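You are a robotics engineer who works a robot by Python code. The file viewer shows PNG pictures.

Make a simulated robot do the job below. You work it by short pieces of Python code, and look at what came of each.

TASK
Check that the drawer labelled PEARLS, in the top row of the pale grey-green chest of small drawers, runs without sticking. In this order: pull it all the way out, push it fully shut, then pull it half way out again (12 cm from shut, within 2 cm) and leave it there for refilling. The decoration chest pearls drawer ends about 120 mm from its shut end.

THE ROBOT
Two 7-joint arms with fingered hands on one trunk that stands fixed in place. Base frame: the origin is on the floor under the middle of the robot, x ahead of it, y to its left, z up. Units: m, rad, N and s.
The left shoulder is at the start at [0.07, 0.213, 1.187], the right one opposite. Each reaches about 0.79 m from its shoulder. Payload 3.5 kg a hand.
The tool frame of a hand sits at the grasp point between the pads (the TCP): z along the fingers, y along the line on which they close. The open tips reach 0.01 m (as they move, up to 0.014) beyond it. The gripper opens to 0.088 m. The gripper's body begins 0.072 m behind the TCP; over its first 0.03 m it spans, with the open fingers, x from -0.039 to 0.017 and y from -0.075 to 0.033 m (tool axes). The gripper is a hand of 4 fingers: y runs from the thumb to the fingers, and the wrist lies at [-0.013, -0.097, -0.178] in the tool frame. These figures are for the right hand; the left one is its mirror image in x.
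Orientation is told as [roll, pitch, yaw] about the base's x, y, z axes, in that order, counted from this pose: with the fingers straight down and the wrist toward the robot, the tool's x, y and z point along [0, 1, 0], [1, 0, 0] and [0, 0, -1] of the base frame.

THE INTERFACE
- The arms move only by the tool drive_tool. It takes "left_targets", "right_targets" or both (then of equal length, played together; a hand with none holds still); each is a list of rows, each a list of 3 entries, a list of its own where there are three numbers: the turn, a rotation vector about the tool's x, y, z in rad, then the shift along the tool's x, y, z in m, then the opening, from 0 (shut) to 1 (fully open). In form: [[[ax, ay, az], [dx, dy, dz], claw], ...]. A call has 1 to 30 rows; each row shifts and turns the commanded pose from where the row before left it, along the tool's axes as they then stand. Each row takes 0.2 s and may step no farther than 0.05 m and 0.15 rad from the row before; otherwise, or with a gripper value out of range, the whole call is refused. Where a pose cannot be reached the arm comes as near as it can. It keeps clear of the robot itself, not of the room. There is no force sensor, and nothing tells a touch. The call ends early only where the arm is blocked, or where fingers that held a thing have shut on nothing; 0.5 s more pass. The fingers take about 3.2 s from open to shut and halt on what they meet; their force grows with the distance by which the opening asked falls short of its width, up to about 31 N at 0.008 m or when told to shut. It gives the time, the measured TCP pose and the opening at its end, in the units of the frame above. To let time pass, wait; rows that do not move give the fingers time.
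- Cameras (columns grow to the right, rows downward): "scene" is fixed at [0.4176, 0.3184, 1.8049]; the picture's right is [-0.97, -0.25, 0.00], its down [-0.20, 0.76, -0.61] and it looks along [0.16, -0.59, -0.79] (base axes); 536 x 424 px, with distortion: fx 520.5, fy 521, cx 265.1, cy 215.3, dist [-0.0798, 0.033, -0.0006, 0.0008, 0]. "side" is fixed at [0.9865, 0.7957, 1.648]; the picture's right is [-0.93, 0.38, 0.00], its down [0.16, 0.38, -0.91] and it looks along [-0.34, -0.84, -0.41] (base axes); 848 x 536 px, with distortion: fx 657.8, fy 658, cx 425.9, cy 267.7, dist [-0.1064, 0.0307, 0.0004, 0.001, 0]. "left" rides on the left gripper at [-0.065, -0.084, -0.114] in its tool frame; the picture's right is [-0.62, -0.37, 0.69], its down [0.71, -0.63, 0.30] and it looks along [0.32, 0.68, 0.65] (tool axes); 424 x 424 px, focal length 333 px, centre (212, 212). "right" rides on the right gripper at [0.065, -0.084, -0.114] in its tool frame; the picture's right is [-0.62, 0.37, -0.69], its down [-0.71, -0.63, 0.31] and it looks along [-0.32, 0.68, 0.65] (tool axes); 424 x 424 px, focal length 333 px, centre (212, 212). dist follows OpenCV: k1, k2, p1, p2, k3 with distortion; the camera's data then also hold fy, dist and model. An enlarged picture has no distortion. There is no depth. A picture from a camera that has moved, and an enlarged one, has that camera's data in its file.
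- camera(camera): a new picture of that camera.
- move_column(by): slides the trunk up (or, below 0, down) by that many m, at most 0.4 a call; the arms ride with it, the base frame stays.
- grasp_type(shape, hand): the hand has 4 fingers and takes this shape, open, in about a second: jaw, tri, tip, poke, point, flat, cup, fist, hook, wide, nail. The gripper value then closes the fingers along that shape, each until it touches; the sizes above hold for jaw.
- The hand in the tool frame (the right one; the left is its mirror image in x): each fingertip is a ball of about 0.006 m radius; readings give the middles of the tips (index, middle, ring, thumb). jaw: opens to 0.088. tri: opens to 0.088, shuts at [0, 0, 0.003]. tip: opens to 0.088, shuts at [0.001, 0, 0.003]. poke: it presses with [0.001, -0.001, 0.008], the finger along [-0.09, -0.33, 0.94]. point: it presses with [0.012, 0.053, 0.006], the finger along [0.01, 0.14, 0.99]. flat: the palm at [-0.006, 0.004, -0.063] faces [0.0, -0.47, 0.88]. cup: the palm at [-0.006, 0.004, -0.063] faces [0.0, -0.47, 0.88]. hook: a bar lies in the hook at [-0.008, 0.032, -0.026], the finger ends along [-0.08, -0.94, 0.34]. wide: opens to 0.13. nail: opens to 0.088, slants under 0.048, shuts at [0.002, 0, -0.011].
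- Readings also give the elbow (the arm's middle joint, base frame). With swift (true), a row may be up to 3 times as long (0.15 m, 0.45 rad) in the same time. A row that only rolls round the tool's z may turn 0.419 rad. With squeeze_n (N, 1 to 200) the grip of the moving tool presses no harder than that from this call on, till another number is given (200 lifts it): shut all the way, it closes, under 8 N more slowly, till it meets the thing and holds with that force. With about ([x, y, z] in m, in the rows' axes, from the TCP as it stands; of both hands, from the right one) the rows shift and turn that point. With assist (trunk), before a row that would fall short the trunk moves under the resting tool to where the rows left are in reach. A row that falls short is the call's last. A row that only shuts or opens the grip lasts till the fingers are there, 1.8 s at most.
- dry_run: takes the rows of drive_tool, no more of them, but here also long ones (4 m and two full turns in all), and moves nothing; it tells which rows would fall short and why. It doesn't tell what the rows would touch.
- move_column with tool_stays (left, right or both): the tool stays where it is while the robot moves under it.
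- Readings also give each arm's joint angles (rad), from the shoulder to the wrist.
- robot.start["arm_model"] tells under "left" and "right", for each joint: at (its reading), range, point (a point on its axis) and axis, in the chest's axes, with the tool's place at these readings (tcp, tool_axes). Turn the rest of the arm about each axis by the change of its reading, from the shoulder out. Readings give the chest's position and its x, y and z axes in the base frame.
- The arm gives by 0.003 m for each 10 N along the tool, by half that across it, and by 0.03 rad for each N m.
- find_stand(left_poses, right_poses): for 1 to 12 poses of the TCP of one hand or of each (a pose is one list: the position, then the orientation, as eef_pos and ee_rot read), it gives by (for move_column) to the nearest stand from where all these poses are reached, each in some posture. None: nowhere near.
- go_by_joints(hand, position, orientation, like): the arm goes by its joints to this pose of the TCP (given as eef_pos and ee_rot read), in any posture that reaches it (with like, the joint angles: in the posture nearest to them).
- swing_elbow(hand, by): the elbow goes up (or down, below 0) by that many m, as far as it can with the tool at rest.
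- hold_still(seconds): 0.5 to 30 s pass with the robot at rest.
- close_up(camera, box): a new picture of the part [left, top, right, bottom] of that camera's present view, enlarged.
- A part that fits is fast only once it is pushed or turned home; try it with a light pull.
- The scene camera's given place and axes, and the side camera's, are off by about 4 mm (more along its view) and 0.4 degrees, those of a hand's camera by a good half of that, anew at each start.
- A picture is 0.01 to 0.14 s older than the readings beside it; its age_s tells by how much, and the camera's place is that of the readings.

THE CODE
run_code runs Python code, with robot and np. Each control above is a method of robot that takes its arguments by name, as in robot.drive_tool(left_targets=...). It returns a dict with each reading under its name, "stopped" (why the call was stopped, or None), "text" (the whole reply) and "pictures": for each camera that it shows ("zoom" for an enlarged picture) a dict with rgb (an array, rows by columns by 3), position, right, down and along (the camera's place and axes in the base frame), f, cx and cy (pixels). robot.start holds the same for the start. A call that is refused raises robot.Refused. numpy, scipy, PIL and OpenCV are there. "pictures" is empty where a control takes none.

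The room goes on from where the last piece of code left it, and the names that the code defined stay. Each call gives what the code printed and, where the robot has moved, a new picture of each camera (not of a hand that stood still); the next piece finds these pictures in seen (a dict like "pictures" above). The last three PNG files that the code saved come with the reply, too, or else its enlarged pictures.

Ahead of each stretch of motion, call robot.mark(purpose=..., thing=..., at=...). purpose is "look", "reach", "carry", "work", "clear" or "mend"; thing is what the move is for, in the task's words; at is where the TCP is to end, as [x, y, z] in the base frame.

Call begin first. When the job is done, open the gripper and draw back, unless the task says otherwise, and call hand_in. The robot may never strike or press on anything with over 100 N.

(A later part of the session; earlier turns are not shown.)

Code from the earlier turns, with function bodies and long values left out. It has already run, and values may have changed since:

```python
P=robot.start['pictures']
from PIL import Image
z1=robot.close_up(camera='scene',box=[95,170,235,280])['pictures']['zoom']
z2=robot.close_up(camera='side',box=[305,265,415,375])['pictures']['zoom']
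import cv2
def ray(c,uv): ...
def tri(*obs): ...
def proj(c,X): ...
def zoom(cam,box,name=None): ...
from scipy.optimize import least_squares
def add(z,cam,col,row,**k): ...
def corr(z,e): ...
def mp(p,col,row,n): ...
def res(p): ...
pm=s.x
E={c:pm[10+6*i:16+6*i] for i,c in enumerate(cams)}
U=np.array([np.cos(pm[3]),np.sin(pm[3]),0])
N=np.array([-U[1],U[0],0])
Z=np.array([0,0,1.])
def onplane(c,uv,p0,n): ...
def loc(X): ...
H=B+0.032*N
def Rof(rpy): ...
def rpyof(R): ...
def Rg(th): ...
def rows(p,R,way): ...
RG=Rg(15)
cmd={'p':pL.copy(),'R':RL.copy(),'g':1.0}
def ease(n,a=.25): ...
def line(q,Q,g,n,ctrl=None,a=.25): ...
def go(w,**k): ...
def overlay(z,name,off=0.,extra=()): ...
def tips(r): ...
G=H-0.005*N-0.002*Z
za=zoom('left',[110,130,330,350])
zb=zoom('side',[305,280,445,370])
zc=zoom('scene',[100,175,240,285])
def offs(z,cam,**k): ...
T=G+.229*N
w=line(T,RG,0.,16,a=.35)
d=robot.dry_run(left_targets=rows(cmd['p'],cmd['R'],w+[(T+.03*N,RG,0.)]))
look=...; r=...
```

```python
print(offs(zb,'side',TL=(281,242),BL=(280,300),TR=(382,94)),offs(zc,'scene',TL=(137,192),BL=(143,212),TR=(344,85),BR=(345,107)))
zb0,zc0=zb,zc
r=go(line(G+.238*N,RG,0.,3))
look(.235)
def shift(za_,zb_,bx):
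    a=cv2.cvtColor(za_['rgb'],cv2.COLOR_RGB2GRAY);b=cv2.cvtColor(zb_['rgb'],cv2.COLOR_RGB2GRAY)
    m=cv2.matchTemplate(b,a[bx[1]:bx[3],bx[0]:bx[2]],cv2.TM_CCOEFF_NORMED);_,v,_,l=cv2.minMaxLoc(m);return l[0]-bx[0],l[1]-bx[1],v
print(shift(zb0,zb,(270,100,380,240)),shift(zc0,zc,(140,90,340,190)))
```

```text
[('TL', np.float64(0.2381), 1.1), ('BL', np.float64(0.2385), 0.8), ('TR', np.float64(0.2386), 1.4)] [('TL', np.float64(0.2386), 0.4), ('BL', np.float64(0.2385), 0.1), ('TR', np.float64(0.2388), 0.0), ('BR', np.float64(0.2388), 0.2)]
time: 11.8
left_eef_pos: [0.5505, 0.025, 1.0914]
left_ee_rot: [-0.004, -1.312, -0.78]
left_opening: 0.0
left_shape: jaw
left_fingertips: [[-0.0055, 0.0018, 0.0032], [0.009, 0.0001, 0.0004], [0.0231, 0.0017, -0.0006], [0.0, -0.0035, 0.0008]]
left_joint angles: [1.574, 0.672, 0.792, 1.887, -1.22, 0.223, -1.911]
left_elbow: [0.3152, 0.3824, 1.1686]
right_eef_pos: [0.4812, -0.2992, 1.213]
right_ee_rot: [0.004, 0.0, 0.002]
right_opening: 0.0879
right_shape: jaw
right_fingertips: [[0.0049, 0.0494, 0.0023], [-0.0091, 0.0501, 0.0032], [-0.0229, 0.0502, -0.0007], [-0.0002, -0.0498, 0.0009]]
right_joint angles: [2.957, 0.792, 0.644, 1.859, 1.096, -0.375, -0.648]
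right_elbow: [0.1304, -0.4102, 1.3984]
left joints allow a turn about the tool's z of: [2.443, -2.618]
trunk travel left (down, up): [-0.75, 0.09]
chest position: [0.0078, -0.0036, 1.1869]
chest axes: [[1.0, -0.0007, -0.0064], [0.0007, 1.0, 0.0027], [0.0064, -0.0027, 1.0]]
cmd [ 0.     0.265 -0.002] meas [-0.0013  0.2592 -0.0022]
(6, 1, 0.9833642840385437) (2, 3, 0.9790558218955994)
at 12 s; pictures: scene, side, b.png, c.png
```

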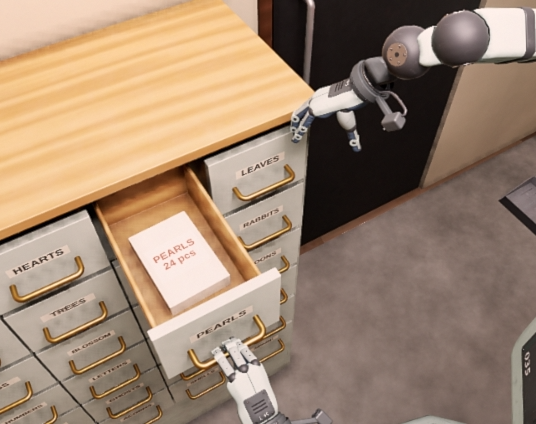

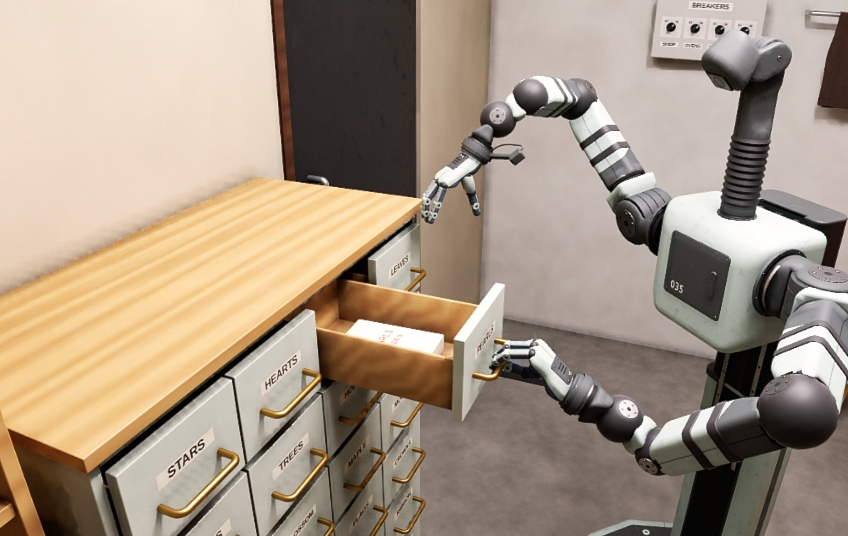

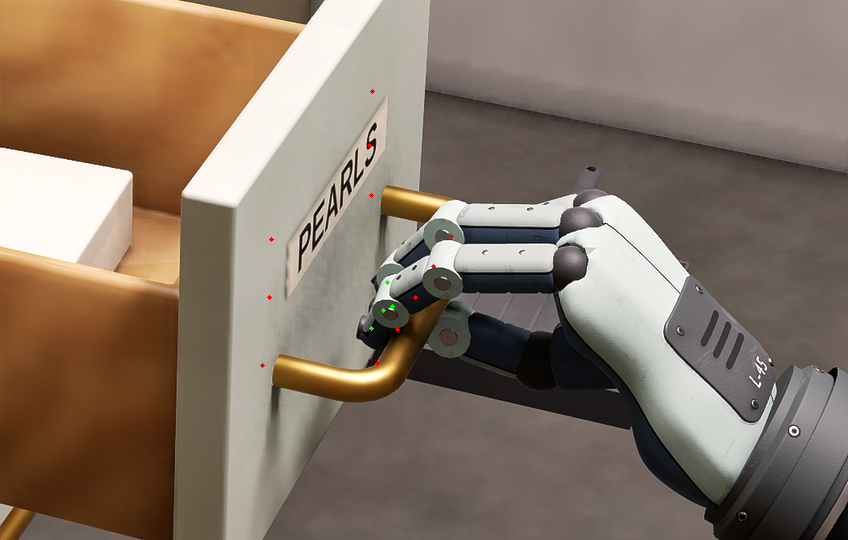

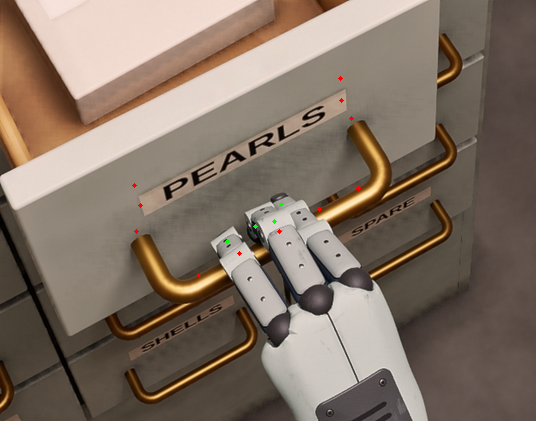

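```python
for th in (15,19,23):
  for dn in(.008,.011,.015,.02,.025):
    w=line(G-dn*N,Rg(th),0.,18,a=.35)
    d=robot.dry_run(left_targets=rows(cmd['p'],cmd['R'],w));print(th,dn,d['text'].split('\n')[0])
```

```text
15 0.008 every row is in reach
15 0.011 every row is in reach
15 0.015 every row is in reach
15 0.02 every row is in reach
15 0.025 every row is in reach
19 0.008 every row is in reach
19 0.011 every row is in reach
19 0.015 every row is in reach
19 0.02 every row is in reach
19 0.025 every row is in reach
23 0.008 every row is in reach
23 0.011 every row is in reach
23 0.015 every row is in reach
23 0.02 every row is in reach
23 0.025 every row is in reach
at 12 s; pictures: scene, side
```

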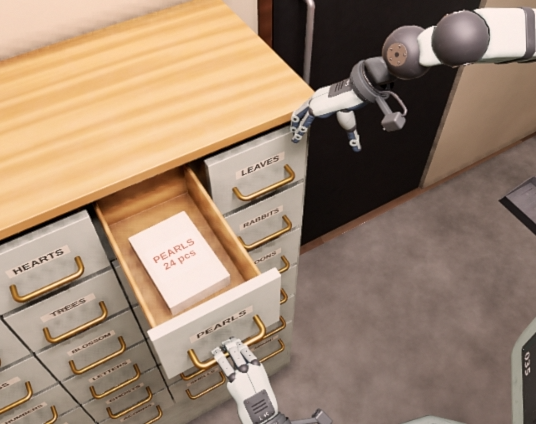

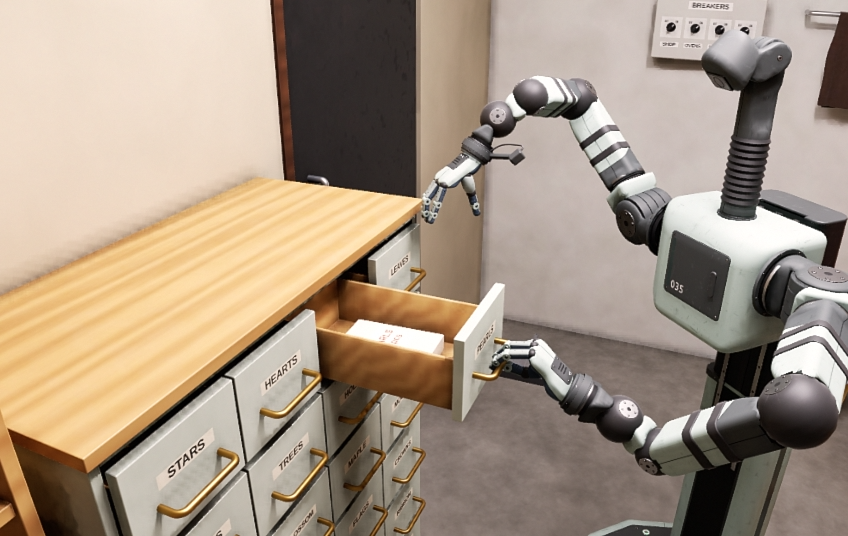

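```python
T=G-.010*N
robot.mark(purpose='work',thing='PEARLS drawer: push it fully shut',at=T.tolist())
r=go(line(T,RG,0.,18,a=.4))
look(0.)
zs=zoom('side',[305,265,415,375]);zt=zoom('scene',[95,170,235,280])
print('shift against the start pictures',shift(z2,zs,(295,150,420,270)),shift(z1,zt,(125,95,340,180)))
```

```text
time: 15.8
left_eef_pos: [0.7224, -0.1456, 1.0914]
left_ee_rot: [-0.013, -1.316, -0.772]
left_opening: 0.0
left_shape: jaw
left_fingertips: [[-0.0051, 0.0011, 0.0027], [0.0092, -0.0009, -0.0011], [0.0223, -0.0025, -0.0031], [-0.0003, -0.003, 0.0011]]
left_joint angles: [1.222, -0.241, 1.511, 0.26, -0.702, -0.311, -1.56]
left_elbow: [0.3314, 0.1135, 1.0923]
right_eef_pos: [0.4793, -0.297, 1.2133]
right_ee_rot: [0.002, -0.002, 0.002]
right_opening: 0.0879
right_shape: jaw
right_fingertips: [[0.0049, 0.0494, 0.0023], [-0.0091, 0.0501, 0.0032], [-0.0229, 0.0502, -0.0007], [-0.0002, -0.0498, 0.0009]]
right_joint angles: [2.955, 0.791, 0.644, 1.861, 1.094, -0.374, -0.646]
right_elbow: [0.1346, -0.4102, 1.4008]
left joints allow a turn about the tool's z of: [0.175, -2.094]
trunk travel left (down, up): [-0.75, 0.09]
chest position: [0.0064, -0.0011, 1.1881]
chest axes: [[1.0, 0.0, -0.0043], [0.0, 1.0, 0.002], [0.0043, -0.002, 1.0]]
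cmd [ 0.     0.017 -0.002] meas [-0.0001  0.017  -0.0022]
shift against the start pictures (3, 1, 0.9623655676841736) (1, 2, 0.9767959117889404)
at 16 s; pictures: scene, left, side, b.png, c.png
```

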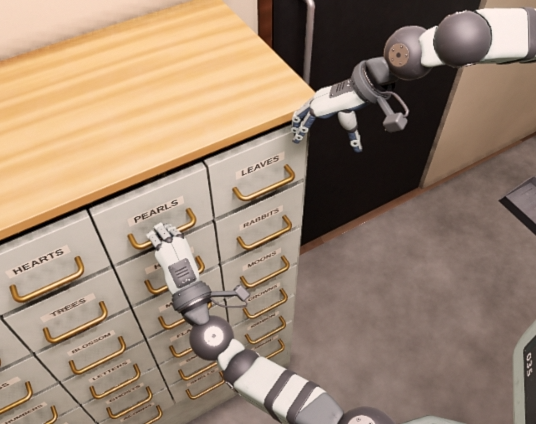

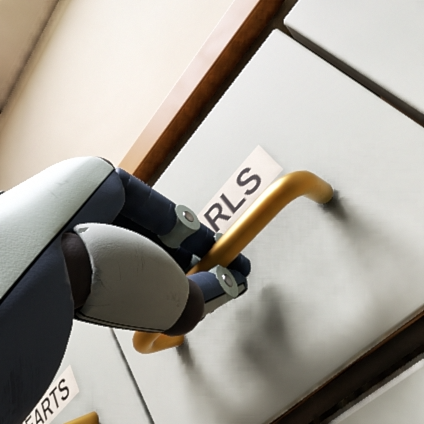

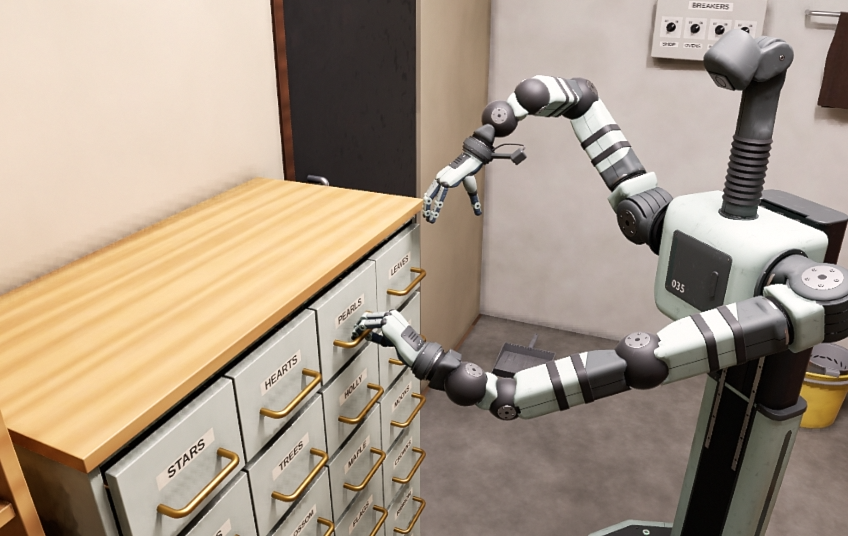

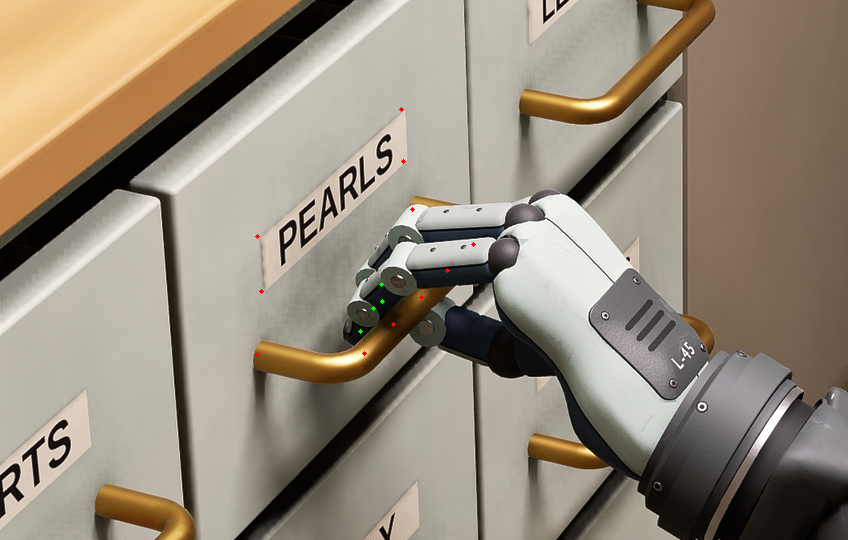

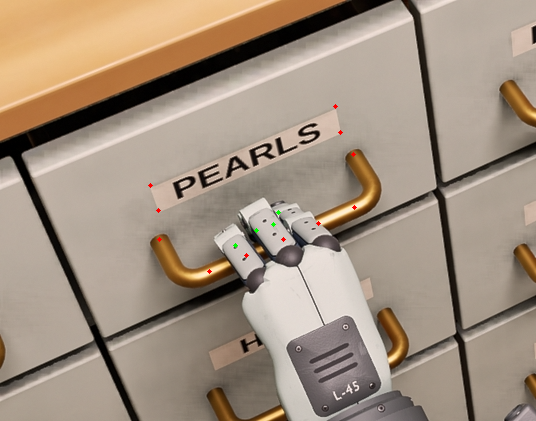

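```python
T=G-.014*N
robot.mark(purpose='work',thing='PEARLS drawer: push it fully shut',at=T.tolist())
r=go(line(T,RG,0.,2))
zs=zoom('side',[305,265,415,375],'b.png');zt=zoom('scene',[95,170,235,280],'c.png')
print('shift against the start pictures',shift(z2,zs,(295,150,420,270)),shift(z1,zt,(125,95,340,180)))
```

```text
time: 16.7
left_eef_pos: [0.7248, -0.1482, 1.0914]
left_ee_rot: [-0.007, -1.317, -0.777]
left_opening: 0.0
left_shape: jaw
left_fingertips: [[-0.0051, 0.0011, 0.0027], [0.0092, -0.0009, -0.0011], [0.0215, -0.0038, -0.0031], [-0.0003, -0.003, 0.0011]]
left_joint angles: [1.21, -0.269, 1.684, 0.236, -0.618, -0.415, -1.71]
left_elbow: [0.3306, 0.1091, 1.0933]
right_eef_pos: [0.4798, -0.2969, 1.2145]
right_ee_rot: [0.002, -0.002, 0.002]
right_opening: 0.0879
right_shape: jaw
right_fingertips: [[0.0049, 0.0494, 0.0023], [-0.0091, 0.0501, 0.0032], [-0.0229, 0.0502, -0.0007], [-0.0002, -0.0498, 0.0009]]
right_joint angles: [2.953, 0.791, 0.644, 1.857, 1.093, -0.375, -0.648]
right_elbow: [0.1346, -0.4102, 1.4008]
left joints allow a turn about the tool's z of: [0.175, -1.92]
trunk travel left (down, up): [-0.75, 0.09]
chest position: [0.004, -0.0008, 1.188]
chest axes: [[1.0, 0.0002, -0.0036], [-0.0002, 1.0, 0.0013], [0.0036, -0.0013, 1.0]]
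cmd [-0.     0.013 -0.002] meas [-0.0003  0.0134 -0.0022]
shift against the start pictures (0, 0, 0.9859094619750977) (0, 0, 0.9852091670036316)
at 17 s; pictures: scene, side, b.png, c.png
```

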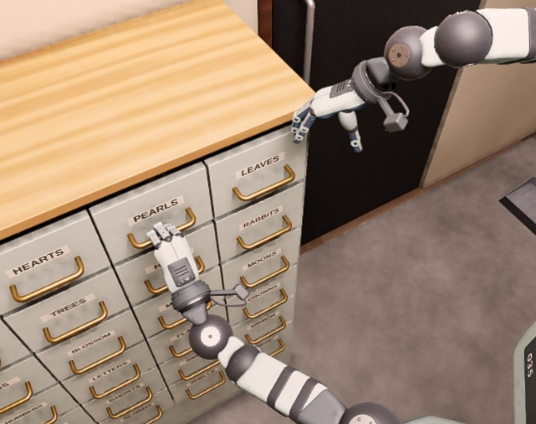

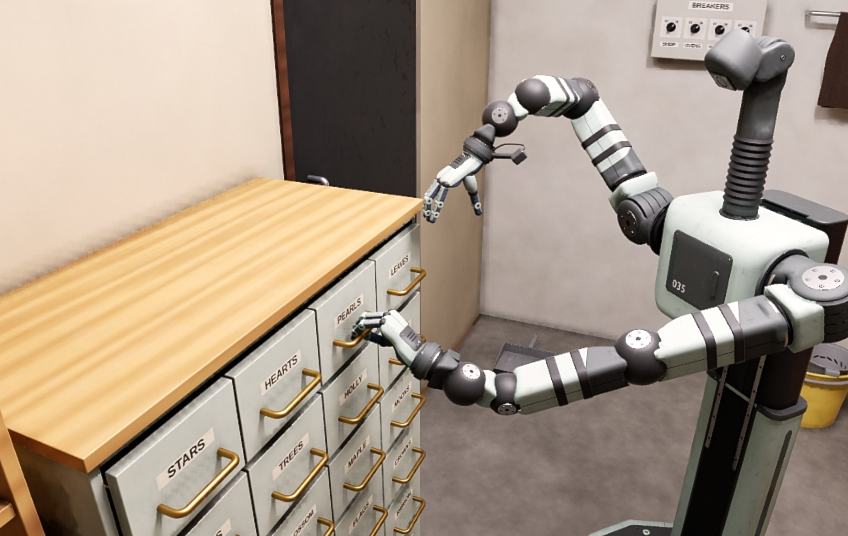

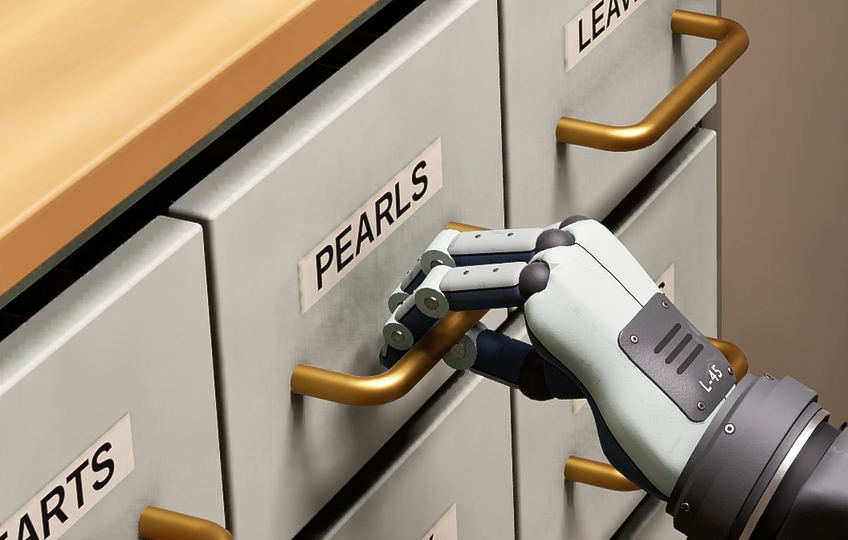

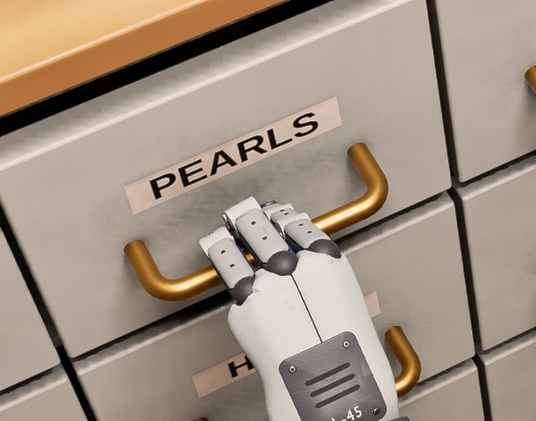

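```python
T=G+.111*N
w=line(T,RG,0.,11,a=.4)
d=robot.dry_run(left_targets=rows(cmd['p'],cmd['R'],w));print(d['text'])
if 'every row is in reach' in d['text']:
    robot.mark(purpose='work',thing='PEARLS drawer: pull it half way out',at=T.tolist())
    r=go(w)
    look(.12)
```

```text
every row is in reach
left fingertips at the last pose, as now bent (base frame): [[0.634, -0.065, 1.093], [0.641, -0.052, 1.092], [0.648, -0.041, 1.09], [0.635, -0.059, 1.09]]
time: 19.3
left_eef_pos: [0.6375, -0.0604, 1.0901]
left_ee_rot: [-0.007, -1.315, -0.776]
left_opening: 0.0
left_shape: jaw
left_fingertips: [[-0.0051, 0.0011, 0.0027], [0.0092, -0.0009, -0.0011], [0.0223, -0.0031, -0.0015], [0.0009, -0.0021, 0.0007]]
left_joint angles: [1.597, 0.248, 0.724, 1.325, -1.162, 0.419, -1.511]
left_elbow: [0.3612, 0.2666, 1.1749]
right_eef_pos: [0.4805, -0.2984, 1.2137]
right_ee_rot: [0.002, 0.0, 0.002]
right_opening: 0.0879
right_shape: jaw
right_fingertips: [[0.0049, 0.0494, 0.0023], [-0.0091, 0.0501, 0.0032], [-0.0229, 0.0502, -0.0007], [-0.0002, -0.0498, 0.0009]]
right_joint angles: [2.957, 0.791, 0.644, 1.859, 1.094, -0.375, -0.649]
right_elbow: [0.1327, -0.4106, 1.3994]
left joints allow a turn about the tool's z of: [2.618, -2.443]
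trunk travel left (down, up): [-0.75, 0.09]
chest position: [0.0056, -0.0013, 1.1858]
chest axes: [[1.0, 0.0, -0.0049], [0.0, 1.0, 0.0016], [0.0049, -0.0016, 1.0]]
cmd [-0.     0.138 -0.002] meas [-0.      0.1373 -0.0035]
at 19 s; pictures: scene, left, side, b.png, c.png
```

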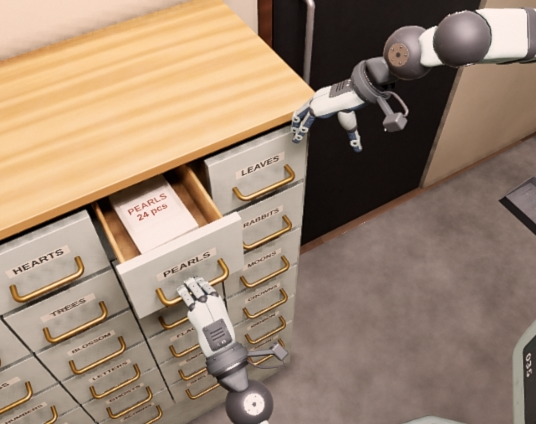

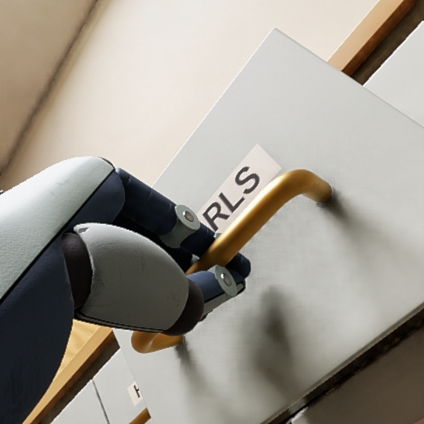

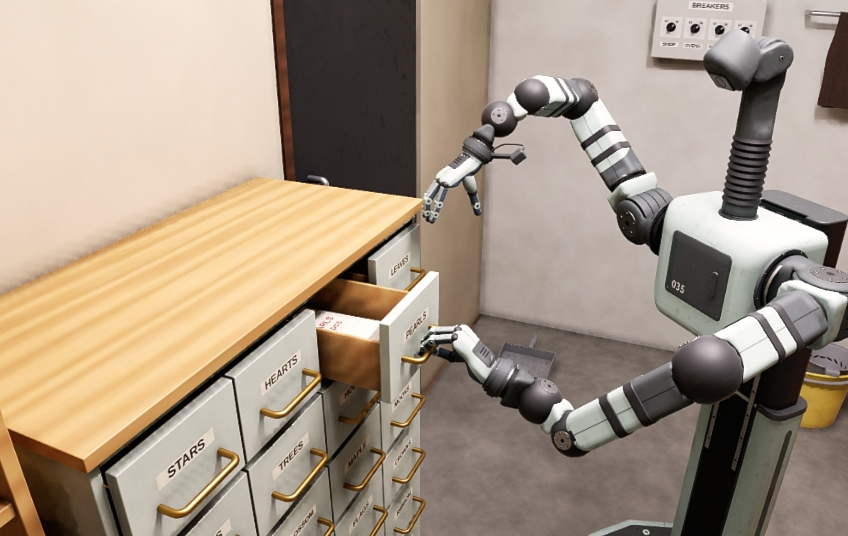

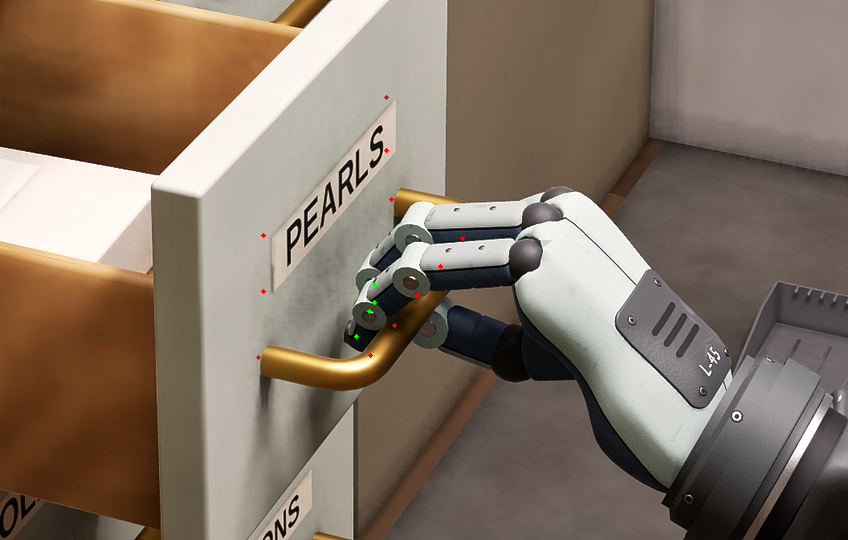

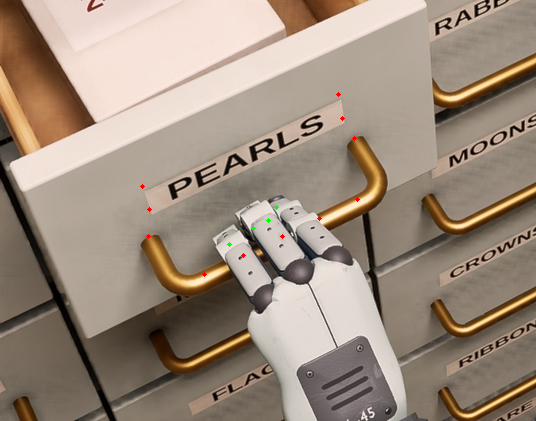

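```python
print(offs(zb,'side',TL=(271,237),BL=(273,294),TR=(395,100)),offs(zc,'scene',TL=(144,191),BL=(151,215),TR=(341,99),BR=(345,123)))
T=cmd['p']-.11*RG[:,2]
robot.mark(purpose='clear',thing='handle of the PEARLS drawer',at=T.tolist())
r=go([(cmd['p'],RG,.35)])
if r['left_opening']>.027:
    w=line(T,RG,1.,10,a=.35)
    d=robot.dry_run(left_targets=rows(cmd['p'],cmd['R'],w));print(d['text'])
    if 'every row is in reach' in d['text']: r=go(w)
look(.12)
```

```text
[('TL', np.float64(0.1229), 0.4), ('BL', np.float64(0.1233), 0.5), ('TR', np.float64(0.1233), 1.3)] [('TL', np.float64(0.1231), 0.7), ('BL', np.float64(0.1234), 1.6), ('TR', np.float64(0.1233), 0.5), ('BR', np.float64(0.1235), 0.0)]
time: 20.9
left_eef_pos: [0.6358, -0.0573, 1.0939]
left_ee_rot: [-0.002, -1.311, -0.782]
left_opening: 0.0302
left_shape: jaw
left_fingertips: [[-0.0052, 0.0219, 0.0034], [0.0099, 0.0202, 0.0023], [0.0234, 0.0205, 0.0001], [0.0001, -0.0225, 0.0033]]
left_joint angles: [1.606, 0.253, 0.724, 1.33, -1.155, 0.417, -1.506]
left_elbow: [0.3625, 0.2686, 1.1762]
right_eef_pos: [0.4796, -0.2976, 1.2129]
right_ee_rot: [0.002, -0.002, 0.002]
right_opening: 0.0879
right_shape: jaw
right_fingertips: [[0.0049, 0.0494, 0.0023], [-0.0091, 0.0501, 0.0032], [-0.0229, 0.0502, -0.0007], [-0.0002, -0.0498, 0.0009]]
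right_joint angles: [2.953, 0.791, 0.642, 1.855, 1.093, -0.375, -0.649]
right_elbow: [0.1348, -0.4071, 1.3964]
left joints allow a turn about the tool's z of: [2.618, -2.443]
trunk travel left (down, up): [-0.75, 0.09]
chest position: [0.0039, -0.0001, 1.1869]
chest axes: [[1.0, 0.0001, -0.0033], [-0.0001, 1.0, 0.0009], [0.0033, -0.0009, 1.0]]
cmd [-0.     0.138 -0.002] meas [0.0009 0.1406 0.0003]
every row is in reach
left fingertips at the last pose, as now bent (base frame): [[0.563, 0.007, 1.141], [0.572, 0.017, 1.141], [0.58, 0.029, 1.141], [0.558, 0.018, 1.098]]
time: 24.0
left_eef_pos: [0.5605, 0.015, 1.1206]
left_ee_rot: [-0.004, -1.311, -0.782]
left_opening: 0.085
left_shape: jaw
left_fingertips: [[-0.0051, 0.0479, 0.0026], [0.0103, 0.0502, 0.004], [0.0222, 0.0509, -0.0001], [-0.0005, -0.0496, 0.002]]
left_joint angles: [1.728, 0.581, 0.682, 1.857, -1.25, 0.333, -1.801]
left_elbow: [0.3274, 0.3609, 1.2049]
right_eef_pos: [0.4793, -0.2971, 1.2133]
right_ee_rot: [0.002, -0.002, 0.002]
right_opening: 0.0879
right_shape: jaw
right_fingertips: [[0.0049, 0.0494, 0.0023], [-0.0091, 0.0501, 0.0032], [-0.0229, 0.0502, -0.0007], [-0.0002, -0.0498, 0.0009]]
right_joint angles: [2.953, 0.787, 0.644, 1.85, 1.093, -0.379, -0.651]
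right_elbow: [0.1318, -0.4102, 1.3985]
left joints allow a turn about the tool's z of: [2.618, -2.618]
trunk travel left (down, up): [-0.75, 0.09]
chest position: [0.0043, 0.0001, 1.1863]
chest axes: [[1.0, 0.0, -0.0029], [0.0, 1.0, 0.0005], [0.0029, -0.0005, 1.0]]
cmd [-0.      0.2443  0.0265] meas [-0.0013  0.245   0.027 ]
at 24 s; pictures: scene, left, side, b.png, c.png
```

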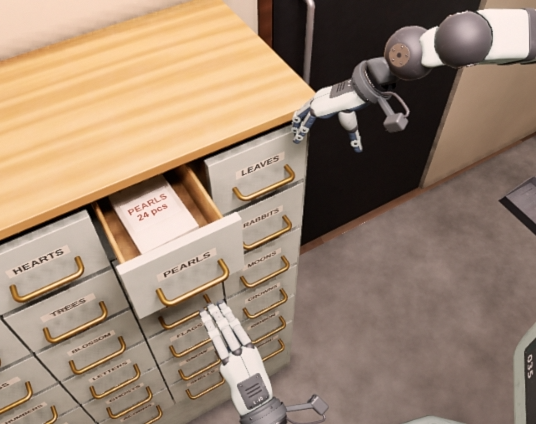

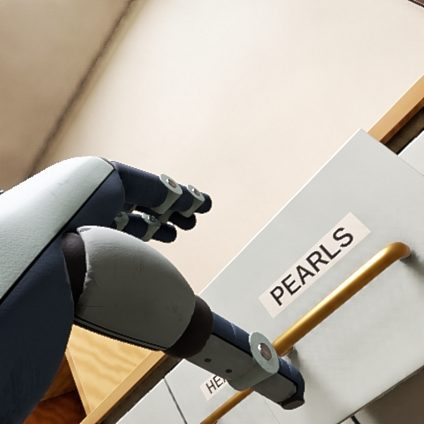

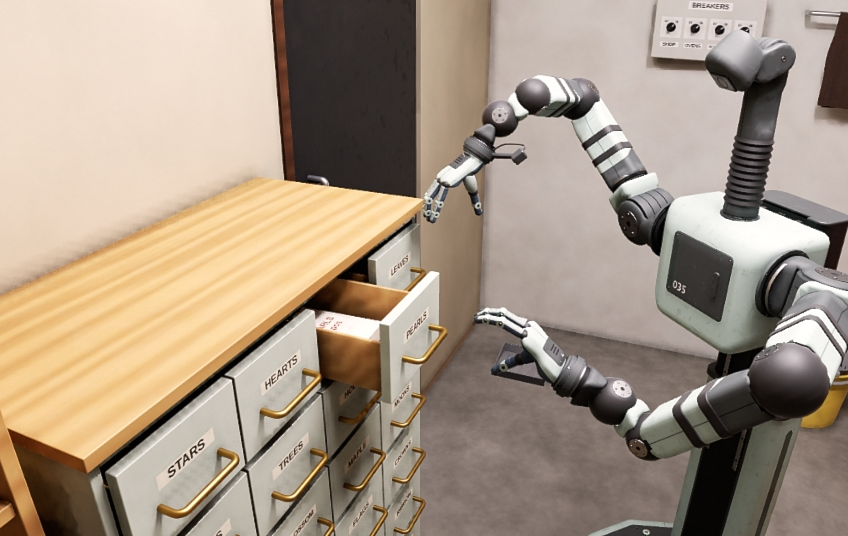

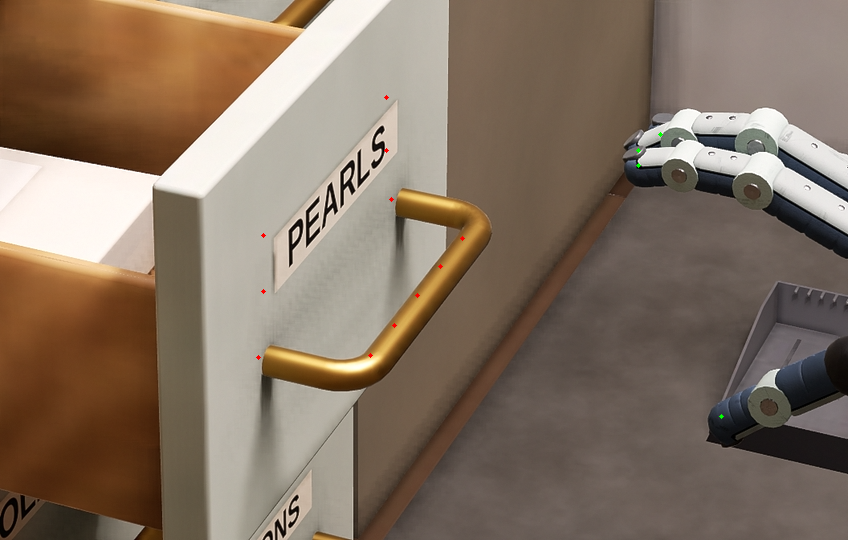

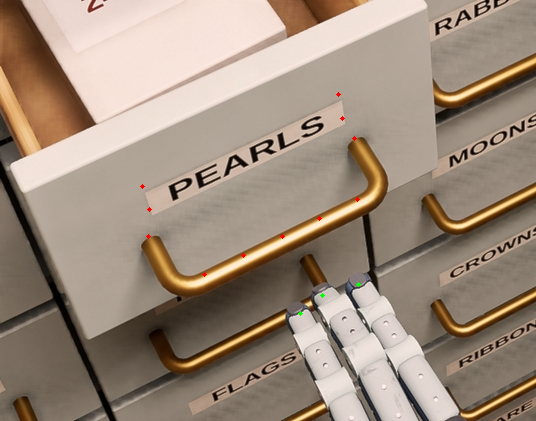

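```python
print(offs(zb,'side',TL=(273,238),BL=(275,294),TR=(397,100)),offs(zc,'scene',TL=(145,192),BL=(152,216),TR=(342,100),BR=(346,124)))
print([loc(t) for t in tips(r)])
```

```text
[('TL', np.float64(0.1237), 0.9), ('BL', np.float64(0.124), 0.1), ('TR', np.float64(0.124), 0.9)] [('TL', np.float64(0.1238), 0.2), ('BL', np.float64(0.1242), 1.2), ('TR', np.float64(0.1241), 0.2), ('BR', np.float64(0.1243), 0.3)]
[array([-0.0063,  0.2302,  0.0727]), array([0.0091, 0.2283, 0.0745]), array([0.021 , 0.232 , 0.0762]), array([-0.0018,  0.2558, -0.0214])]
at 24 s; pictures: none, as the robot has not moved
```

Request:
hand_in()

```text
Handed in.
```

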